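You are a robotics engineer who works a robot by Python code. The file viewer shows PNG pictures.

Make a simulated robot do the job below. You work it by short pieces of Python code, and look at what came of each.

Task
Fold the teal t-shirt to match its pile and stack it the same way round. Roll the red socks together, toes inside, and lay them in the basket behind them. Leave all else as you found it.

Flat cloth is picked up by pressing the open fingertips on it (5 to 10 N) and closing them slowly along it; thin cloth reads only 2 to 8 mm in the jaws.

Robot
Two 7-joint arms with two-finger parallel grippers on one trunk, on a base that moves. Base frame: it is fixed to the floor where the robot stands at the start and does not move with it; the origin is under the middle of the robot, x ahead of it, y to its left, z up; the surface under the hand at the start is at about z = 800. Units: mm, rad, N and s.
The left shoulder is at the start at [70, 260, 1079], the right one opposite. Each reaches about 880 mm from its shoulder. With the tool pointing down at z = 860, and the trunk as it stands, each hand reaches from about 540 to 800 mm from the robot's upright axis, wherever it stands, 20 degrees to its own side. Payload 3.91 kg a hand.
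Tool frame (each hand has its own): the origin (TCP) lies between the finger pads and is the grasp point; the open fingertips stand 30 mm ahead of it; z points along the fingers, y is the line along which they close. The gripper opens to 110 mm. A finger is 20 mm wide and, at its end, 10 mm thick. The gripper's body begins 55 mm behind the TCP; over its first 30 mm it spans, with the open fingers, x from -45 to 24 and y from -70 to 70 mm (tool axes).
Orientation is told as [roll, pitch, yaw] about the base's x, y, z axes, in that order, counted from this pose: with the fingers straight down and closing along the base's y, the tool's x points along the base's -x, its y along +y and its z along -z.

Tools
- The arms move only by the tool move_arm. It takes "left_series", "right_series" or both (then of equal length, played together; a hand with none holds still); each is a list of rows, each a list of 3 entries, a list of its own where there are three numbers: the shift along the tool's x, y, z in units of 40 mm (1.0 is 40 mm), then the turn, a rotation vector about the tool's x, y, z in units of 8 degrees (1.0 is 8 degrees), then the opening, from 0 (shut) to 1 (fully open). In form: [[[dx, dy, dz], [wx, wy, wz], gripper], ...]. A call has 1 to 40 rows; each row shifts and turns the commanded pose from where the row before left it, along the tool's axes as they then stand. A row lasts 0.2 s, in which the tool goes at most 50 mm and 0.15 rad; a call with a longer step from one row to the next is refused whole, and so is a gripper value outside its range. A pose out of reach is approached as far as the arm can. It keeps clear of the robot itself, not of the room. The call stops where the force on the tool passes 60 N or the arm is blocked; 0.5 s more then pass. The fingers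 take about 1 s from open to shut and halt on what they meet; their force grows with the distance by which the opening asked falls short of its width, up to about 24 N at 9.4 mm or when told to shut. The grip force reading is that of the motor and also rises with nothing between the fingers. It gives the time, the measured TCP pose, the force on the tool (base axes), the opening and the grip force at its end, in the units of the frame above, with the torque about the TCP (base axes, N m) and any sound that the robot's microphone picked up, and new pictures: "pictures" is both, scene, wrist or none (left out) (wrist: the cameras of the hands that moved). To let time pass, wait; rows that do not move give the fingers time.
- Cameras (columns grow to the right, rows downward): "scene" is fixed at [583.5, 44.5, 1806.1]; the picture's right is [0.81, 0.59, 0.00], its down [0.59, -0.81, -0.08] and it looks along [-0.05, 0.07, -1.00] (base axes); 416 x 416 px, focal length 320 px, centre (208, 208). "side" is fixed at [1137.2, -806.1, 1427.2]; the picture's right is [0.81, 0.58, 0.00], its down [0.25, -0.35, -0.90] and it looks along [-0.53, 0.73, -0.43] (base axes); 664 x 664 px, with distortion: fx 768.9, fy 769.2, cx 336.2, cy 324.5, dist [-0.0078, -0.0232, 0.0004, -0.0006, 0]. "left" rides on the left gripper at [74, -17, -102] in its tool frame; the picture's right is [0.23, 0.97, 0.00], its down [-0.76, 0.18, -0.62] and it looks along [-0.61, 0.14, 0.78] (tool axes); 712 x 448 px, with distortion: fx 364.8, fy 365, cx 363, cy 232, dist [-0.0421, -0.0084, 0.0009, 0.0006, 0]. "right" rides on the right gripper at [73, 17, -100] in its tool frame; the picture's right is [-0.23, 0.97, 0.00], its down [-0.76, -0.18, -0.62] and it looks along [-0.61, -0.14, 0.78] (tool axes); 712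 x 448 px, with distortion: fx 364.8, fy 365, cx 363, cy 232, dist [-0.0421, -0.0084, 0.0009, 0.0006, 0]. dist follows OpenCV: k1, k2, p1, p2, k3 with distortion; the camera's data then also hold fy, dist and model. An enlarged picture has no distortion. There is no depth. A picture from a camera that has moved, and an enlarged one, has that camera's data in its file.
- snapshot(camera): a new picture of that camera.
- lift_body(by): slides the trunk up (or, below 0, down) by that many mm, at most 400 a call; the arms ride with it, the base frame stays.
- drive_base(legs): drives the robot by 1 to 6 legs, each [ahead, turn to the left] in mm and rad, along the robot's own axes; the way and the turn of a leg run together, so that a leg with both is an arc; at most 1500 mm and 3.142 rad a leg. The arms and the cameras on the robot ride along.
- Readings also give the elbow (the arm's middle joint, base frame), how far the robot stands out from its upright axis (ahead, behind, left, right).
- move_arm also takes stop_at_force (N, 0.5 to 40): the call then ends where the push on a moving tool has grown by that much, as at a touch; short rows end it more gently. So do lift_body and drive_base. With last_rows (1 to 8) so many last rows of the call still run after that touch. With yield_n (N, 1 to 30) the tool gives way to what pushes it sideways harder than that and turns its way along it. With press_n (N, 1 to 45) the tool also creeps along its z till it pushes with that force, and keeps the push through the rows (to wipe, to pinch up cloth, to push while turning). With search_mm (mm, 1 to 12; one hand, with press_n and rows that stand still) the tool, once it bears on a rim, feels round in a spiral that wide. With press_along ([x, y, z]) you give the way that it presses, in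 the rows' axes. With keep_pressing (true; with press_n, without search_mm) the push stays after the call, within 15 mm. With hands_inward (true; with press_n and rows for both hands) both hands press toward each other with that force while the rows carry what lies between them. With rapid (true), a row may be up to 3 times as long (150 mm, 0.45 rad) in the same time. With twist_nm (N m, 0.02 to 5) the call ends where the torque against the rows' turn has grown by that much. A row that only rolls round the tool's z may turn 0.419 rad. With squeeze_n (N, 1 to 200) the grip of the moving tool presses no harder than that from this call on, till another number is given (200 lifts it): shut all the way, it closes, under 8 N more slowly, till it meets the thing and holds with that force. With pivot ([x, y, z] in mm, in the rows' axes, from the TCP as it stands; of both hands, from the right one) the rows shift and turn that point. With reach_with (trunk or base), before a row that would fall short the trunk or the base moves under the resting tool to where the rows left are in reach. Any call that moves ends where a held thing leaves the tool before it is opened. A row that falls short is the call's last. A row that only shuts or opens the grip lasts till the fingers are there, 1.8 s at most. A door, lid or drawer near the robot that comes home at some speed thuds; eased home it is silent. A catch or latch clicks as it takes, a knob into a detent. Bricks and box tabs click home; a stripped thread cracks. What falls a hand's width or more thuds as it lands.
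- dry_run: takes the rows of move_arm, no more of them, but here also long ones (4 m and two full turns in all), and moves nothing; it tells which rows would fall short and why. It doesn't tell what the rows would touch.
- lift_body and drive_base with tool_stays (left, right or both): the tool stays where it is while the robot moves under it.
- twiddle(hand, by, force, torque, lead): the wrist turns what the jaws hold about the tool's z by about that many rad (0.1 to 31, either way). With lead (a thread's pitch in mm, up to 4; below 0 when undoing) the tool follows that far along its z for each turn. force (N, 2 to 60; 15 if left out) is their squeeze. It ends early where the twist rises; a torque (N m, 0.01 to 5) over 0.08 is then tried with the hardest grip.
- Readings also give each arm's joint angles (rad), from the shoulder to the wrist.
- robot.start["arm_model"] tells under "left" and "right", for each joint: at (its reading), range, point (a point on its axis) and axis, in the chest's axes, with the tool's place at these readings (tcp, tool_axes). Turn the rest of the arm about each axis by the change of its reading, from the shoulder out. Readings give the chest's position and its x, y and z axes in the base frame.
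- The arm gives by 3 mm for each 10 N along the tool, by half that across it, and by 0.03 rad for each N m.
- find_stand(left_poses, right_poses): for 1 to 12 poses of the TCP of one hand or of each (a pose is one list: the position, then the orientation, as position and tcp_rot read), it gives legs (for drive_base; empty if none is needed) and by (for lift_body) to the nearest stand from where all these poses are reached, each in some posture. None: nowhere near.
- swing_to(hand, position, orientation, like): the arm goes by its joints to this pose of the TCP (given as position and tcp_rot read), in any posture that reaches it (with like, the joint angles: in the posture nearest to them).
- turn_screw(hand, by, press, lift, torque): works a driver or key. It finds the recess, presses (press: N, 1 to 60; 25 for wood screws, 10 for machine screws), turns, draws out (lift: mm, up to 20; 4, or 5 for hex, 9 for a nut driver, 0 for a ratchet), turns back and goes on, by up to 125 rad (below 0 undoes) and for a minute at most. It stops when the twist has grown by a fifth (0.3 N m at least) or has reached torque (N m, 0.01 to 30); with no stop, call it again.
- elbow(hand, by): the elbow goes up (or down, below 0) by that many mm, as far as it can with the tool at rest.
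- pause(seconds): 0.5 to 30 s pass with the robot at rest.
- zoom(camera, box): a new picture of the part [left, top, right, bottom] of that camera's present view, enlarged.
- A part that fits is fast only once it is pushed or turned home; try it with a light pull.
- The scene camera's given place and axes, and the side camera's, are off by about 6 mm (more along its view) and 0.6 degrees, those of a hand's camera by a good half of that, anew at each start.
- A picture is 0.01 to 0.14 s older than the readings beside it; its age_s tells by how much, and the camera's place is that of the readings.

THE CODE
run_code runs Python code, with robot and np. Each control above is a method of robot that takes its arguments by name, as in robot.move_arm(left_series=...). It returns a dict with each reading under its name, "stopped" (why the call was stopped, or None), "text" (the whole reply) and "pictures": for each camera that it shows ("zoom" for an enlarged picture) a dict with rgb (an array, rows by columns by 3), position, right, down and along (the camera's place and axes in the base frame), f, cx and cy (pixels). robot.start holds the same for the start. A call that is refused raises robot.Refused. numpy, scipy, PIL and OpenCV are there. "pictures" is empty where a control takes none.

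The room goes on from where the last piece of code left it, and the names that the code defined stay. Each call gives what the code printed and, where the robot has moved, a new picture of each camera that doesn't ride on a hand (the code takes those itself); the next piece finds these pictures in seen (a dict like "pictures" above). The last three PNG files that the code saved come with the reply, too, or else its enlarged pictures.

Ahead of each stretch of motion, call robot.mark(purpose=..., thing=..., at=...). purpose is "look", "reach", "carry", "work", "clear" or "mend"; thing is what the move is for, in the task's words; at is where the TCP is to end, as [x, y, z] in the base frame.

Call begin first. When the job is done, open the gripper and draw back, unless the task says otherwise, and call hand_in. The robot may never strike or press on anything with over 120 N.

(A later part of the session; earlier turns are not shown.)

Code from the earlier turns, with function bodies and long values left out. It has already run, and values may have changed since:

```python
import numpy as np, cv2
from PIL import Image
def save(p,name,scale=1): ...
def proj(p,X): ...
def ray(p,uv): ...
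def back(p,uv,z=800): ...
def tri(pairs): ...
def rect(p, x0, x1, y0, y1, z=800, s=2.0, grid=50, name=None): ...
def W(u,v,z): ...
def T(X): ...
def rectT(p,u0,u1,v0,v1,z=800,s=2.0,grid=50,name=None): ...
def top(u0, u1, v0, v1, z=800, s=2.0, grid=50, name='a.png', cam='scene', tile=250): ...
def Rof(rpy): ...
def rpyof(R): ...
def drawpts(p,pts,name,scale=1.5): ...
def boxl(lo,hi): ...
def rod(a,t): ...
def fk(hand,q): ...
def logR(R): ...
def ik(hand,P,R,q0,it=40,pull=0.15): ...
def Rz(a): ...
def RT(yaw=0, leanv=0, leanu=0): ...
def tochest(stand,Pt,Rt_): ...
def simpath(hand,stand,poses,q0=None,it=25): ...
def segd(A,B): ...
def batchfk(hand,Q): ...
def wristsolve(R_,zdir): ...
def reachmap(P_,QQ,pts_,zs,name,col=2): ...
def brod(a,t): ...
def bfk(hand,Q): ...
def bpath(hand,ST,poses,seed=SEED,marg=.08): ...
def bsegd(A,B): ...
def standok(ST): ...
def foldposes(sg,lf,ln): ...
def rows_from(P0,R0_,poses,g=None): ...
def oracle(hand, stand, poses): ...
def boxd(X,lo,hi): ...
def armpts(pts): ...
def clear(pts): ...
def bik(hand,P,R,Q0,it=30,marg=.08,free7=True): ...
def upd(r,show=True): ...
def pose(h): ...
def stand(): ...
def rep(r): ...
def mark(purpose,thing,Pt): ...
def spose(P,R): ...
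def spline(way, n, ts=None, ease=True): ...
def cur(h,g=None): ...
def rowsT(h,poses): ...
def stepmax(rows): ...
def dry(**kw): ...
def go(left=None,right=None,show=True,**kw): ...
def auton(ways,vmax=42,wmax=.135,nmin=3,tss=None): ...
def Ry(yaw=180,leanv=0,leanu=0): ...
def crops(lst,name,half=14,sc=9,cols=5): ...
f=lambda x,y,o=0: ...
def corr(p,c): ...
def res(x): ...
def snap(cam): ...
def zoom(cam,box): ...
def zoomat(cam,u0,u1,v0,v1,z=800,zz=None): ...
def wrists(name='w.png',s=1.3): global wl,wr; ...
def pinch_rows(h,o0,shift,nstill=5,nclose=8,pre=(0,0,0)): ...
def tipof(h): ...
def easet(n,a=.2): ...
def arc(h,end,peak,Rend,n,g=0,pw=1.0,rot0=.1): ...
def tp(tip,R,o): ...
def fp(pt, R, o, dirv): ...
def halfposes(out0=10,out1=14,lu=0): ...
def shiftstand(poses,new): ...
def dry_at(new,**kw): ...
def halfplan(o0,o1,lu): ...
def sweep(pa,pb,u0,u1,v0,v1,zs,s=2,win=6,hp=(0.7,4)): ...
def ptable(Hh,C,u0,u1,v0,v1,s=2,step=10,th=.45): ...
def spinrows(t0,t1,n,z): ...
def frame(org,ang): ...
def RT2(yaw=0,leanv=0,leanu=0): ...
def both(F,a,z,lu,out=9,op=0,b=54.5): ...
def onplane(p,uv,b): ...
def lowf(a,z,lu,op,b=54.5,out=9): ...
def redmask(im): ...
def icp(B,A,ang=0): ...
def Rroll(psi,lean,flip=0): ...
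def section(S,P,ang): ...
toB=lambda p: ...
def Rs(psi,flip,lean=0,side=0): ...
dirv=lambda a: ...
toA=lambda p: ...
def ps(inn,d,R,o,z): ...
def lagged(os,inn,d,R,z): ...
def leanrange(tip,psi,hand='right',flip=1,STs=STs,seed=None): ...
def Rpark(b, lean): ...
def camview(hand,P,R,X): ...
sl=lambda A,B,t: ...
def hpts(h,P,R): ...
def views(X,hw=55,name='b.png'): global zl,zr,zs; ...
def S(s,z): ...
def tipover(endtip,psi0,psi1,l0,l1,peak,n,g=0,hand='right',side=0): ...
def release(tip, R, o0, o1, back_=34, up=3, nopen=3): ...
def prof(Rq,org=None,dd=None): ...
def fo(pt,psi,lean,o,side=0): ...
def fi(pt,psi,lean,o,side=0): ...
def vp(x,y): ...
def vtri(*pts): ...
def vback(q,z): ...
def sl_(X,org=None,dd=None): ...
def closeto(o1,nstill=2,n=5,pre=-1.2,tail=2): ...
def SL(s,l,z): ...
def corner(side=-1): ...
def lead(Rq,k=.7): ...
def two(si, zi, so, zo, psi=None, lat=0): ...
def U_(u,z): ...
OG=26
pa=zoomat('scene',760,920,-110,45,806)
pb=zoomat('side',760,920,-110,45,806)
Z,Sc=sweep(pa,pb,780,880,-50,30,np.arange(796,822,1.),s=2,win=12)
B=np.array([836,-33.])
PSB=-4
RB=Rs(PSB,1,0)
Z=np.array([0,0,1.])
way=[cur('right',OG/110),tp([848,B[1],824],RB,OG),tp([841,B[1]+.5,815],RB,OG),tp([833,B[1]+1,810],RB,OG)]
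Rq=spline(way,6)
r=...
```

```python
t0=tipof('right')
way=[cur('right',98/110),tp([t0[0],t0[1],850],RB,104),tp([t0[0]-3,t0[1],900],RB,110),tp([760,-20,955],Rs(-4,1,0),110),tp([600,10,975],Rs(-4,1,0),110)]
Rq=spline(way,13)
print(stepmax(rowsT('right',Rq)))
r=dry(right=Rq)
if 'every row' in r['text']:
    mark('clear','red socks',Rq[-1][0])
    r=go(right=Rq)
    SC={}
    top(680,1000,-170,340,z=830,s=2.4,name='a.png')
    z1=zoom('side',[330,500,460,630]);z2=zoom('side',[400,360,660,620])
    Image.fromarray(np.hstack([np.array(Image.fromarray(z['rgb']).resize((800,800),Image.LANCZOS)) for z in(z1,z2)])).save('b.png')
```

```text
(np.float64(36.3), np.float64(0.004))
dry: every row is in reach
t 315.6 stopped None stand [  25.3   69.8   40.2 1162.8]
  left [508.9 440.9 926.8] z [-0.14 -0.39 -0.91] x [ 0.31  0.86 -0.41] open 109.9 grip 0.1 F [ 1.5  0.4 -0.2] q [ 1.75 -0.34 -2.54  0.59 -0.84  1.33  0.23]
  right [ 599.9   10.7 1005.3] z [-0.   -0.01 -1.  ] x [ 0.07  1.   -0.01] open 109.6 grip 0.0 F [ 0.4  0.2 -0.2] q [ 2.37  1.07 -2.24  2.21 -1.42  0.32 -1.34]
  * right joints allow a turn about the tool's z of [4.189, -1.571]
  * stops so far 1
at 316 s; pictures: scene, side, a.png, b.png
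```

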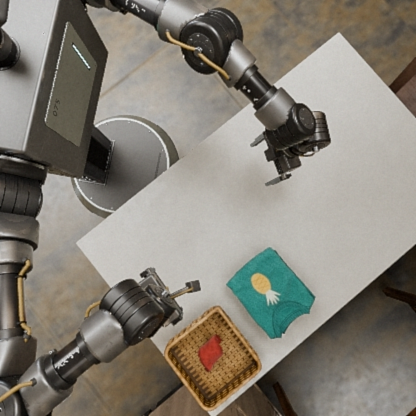

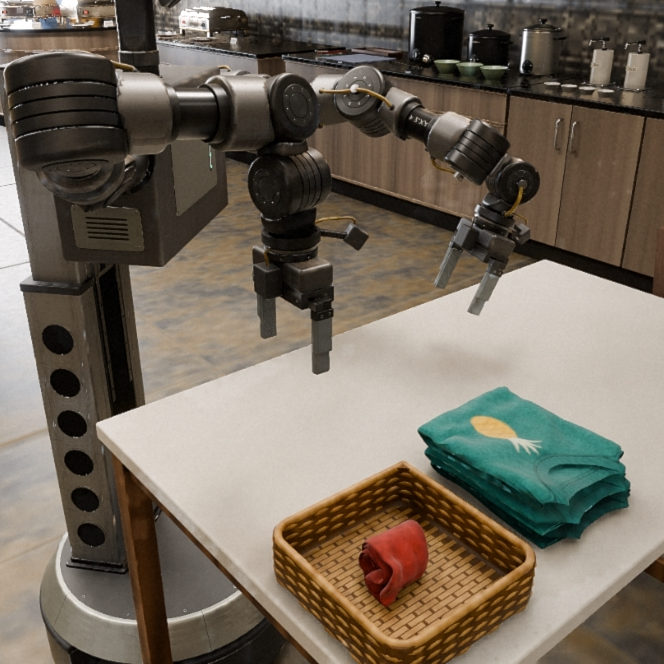

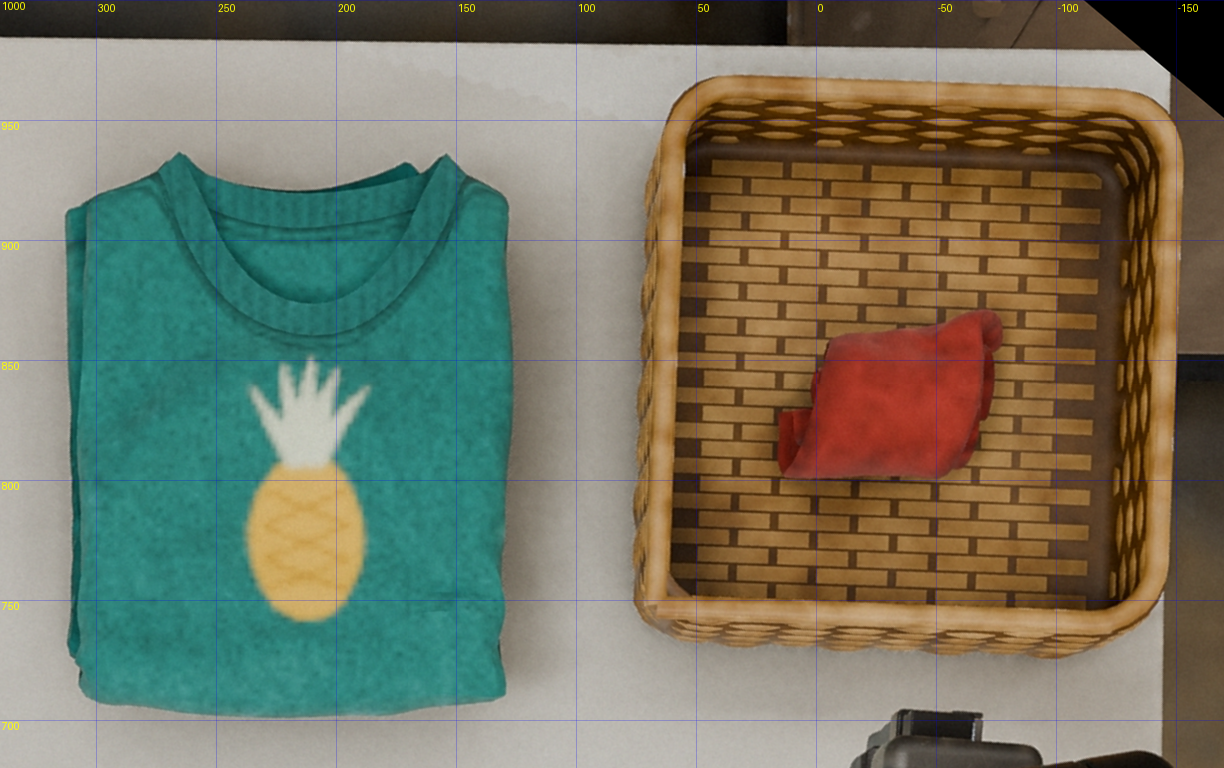

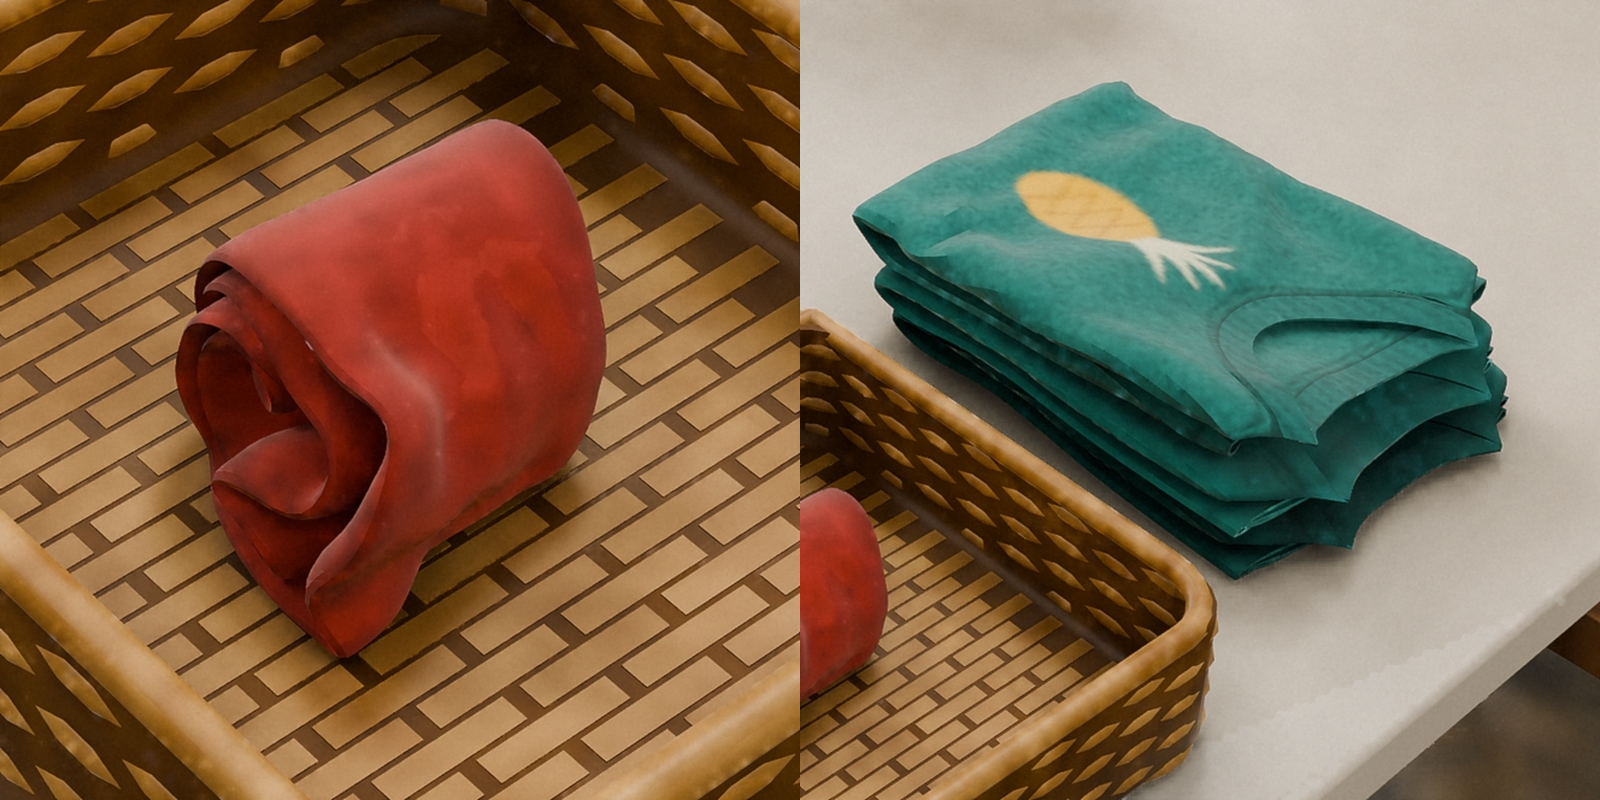

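```python
za=zoom('side',[330,500,460,630])
r=robot.pause(seconds=8)
zb=zoom('side',[330,500,460,630])
def redmask(z):
    a=z['rgb'].astype(float);return (a[...,0]>2.0*a[...,1])&(a[...,0]>60)&(a[...,2]>0.5*a[...,1])
ma,mb=redmask(za),redmask(zb)
print('overlap',(ma&mb).sum()/(ma|mb).sum(),[np.round(np.argwhere(m).mean(0),1) for m in(ma,mb)])
p0=robot.start['pictures']['scene'];p1=snap('scene')
Image.fromarray(np.hstack([np.array(Image.fromarray(p['rgb']).resize((832,832),Image.LANCZOS)) for p in(p0,p1)])).save('a.png')
Image.fromarray(np.hstack([za['rgb'],zb['rgb']])).save('b.png')
```

```text
overlap 0.914821523375285 [array([278.6, 346.2]), array([278.5, 346.2])]
at 324 s; pictures: scene, side, a.png, b.png
```

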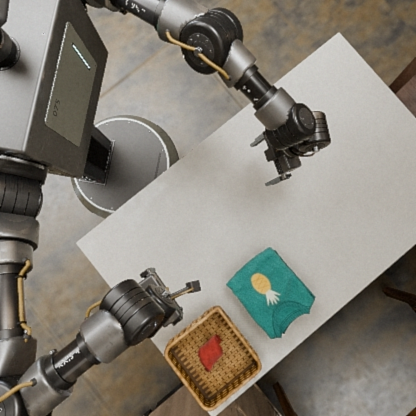

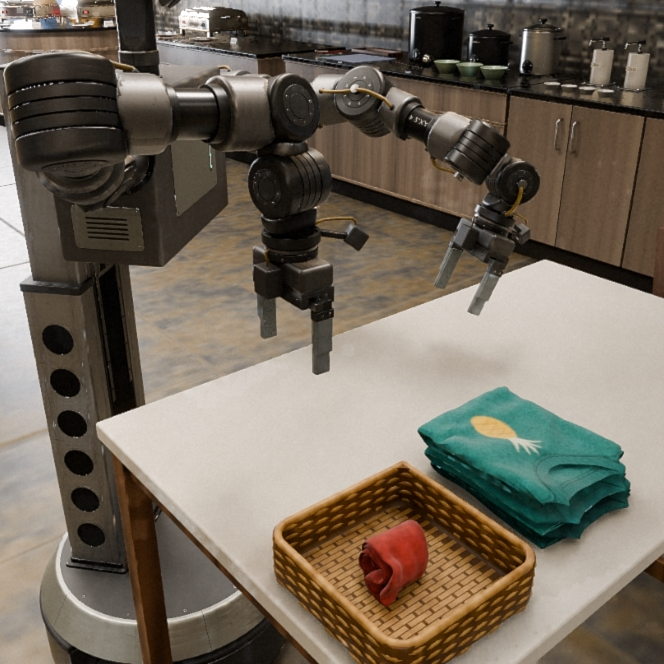

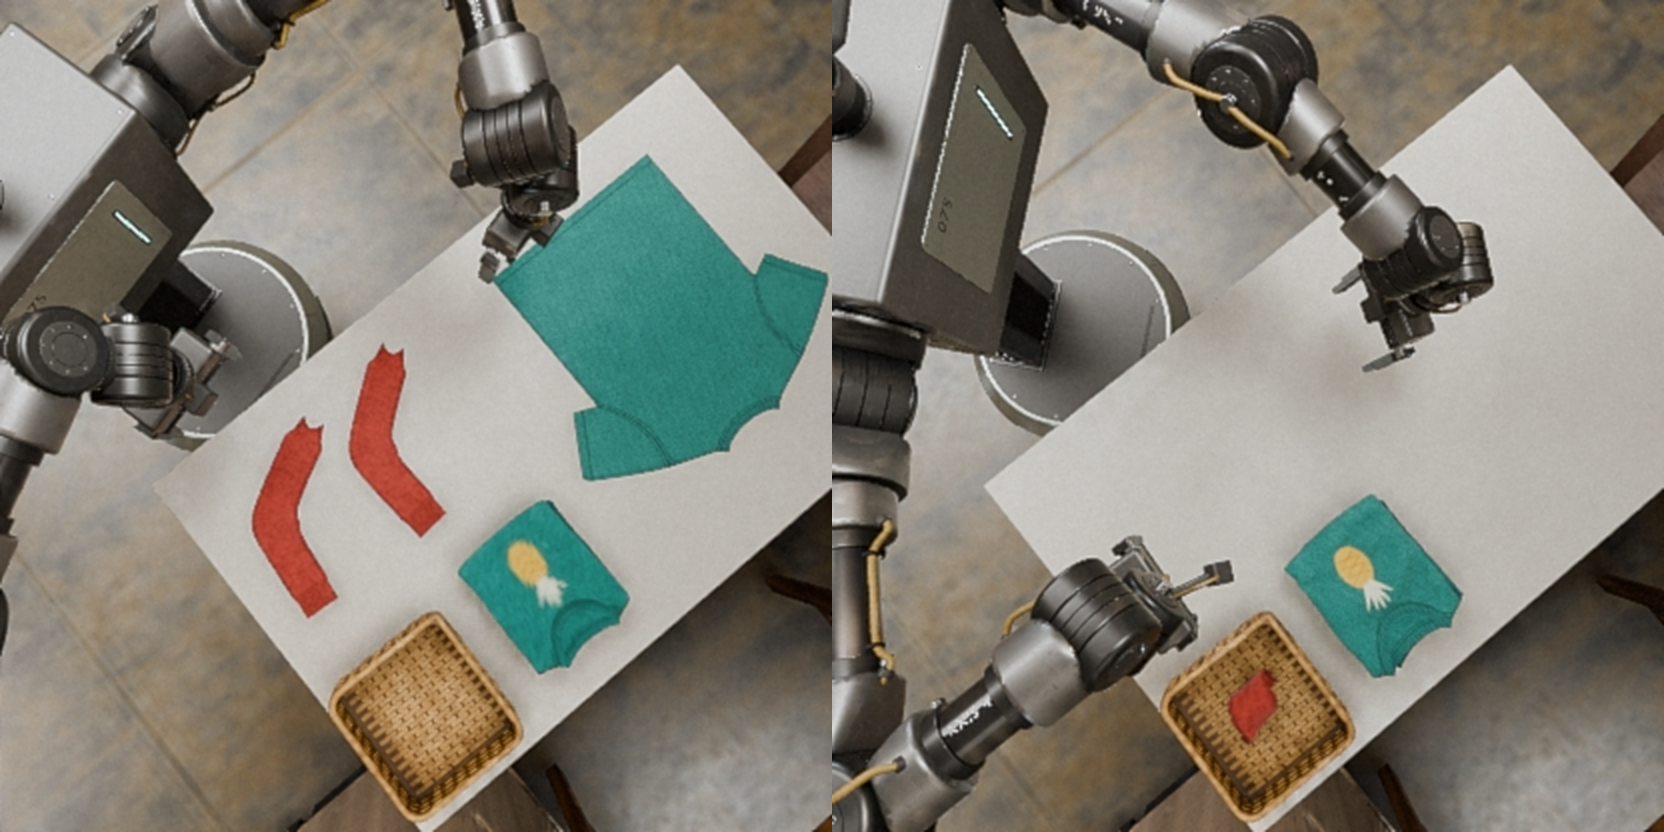

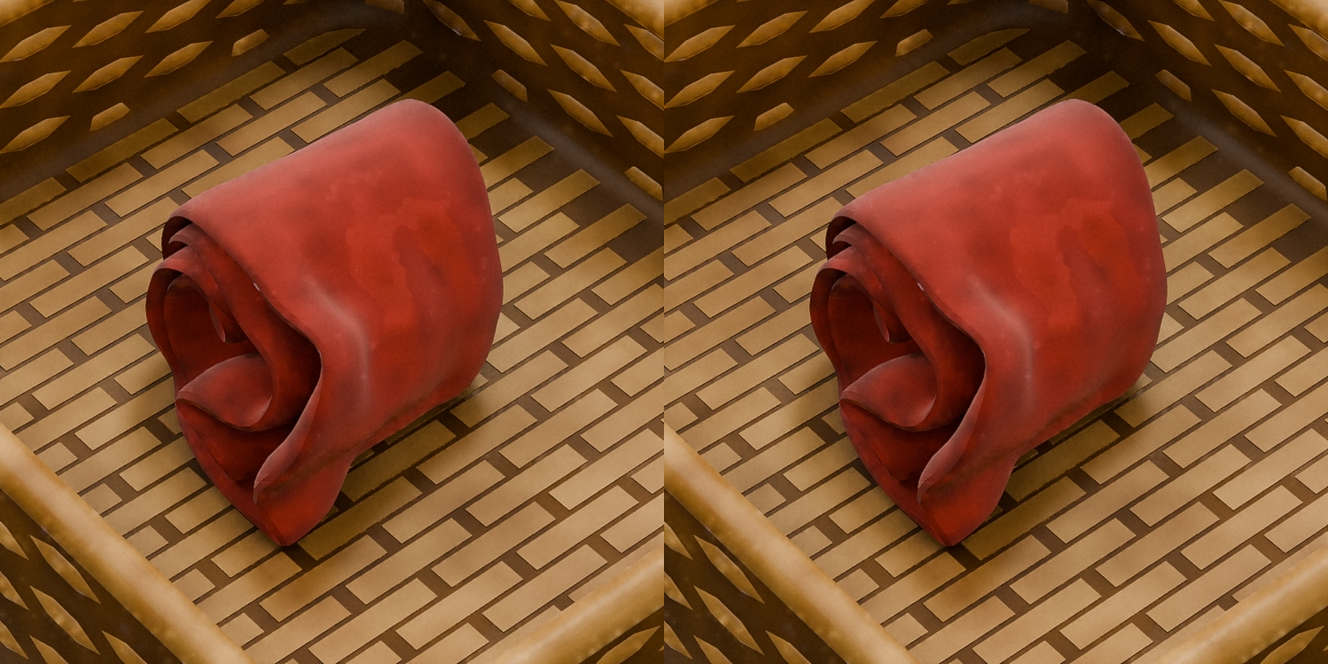

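Request:
hand_in()

```text
Handed in.
```

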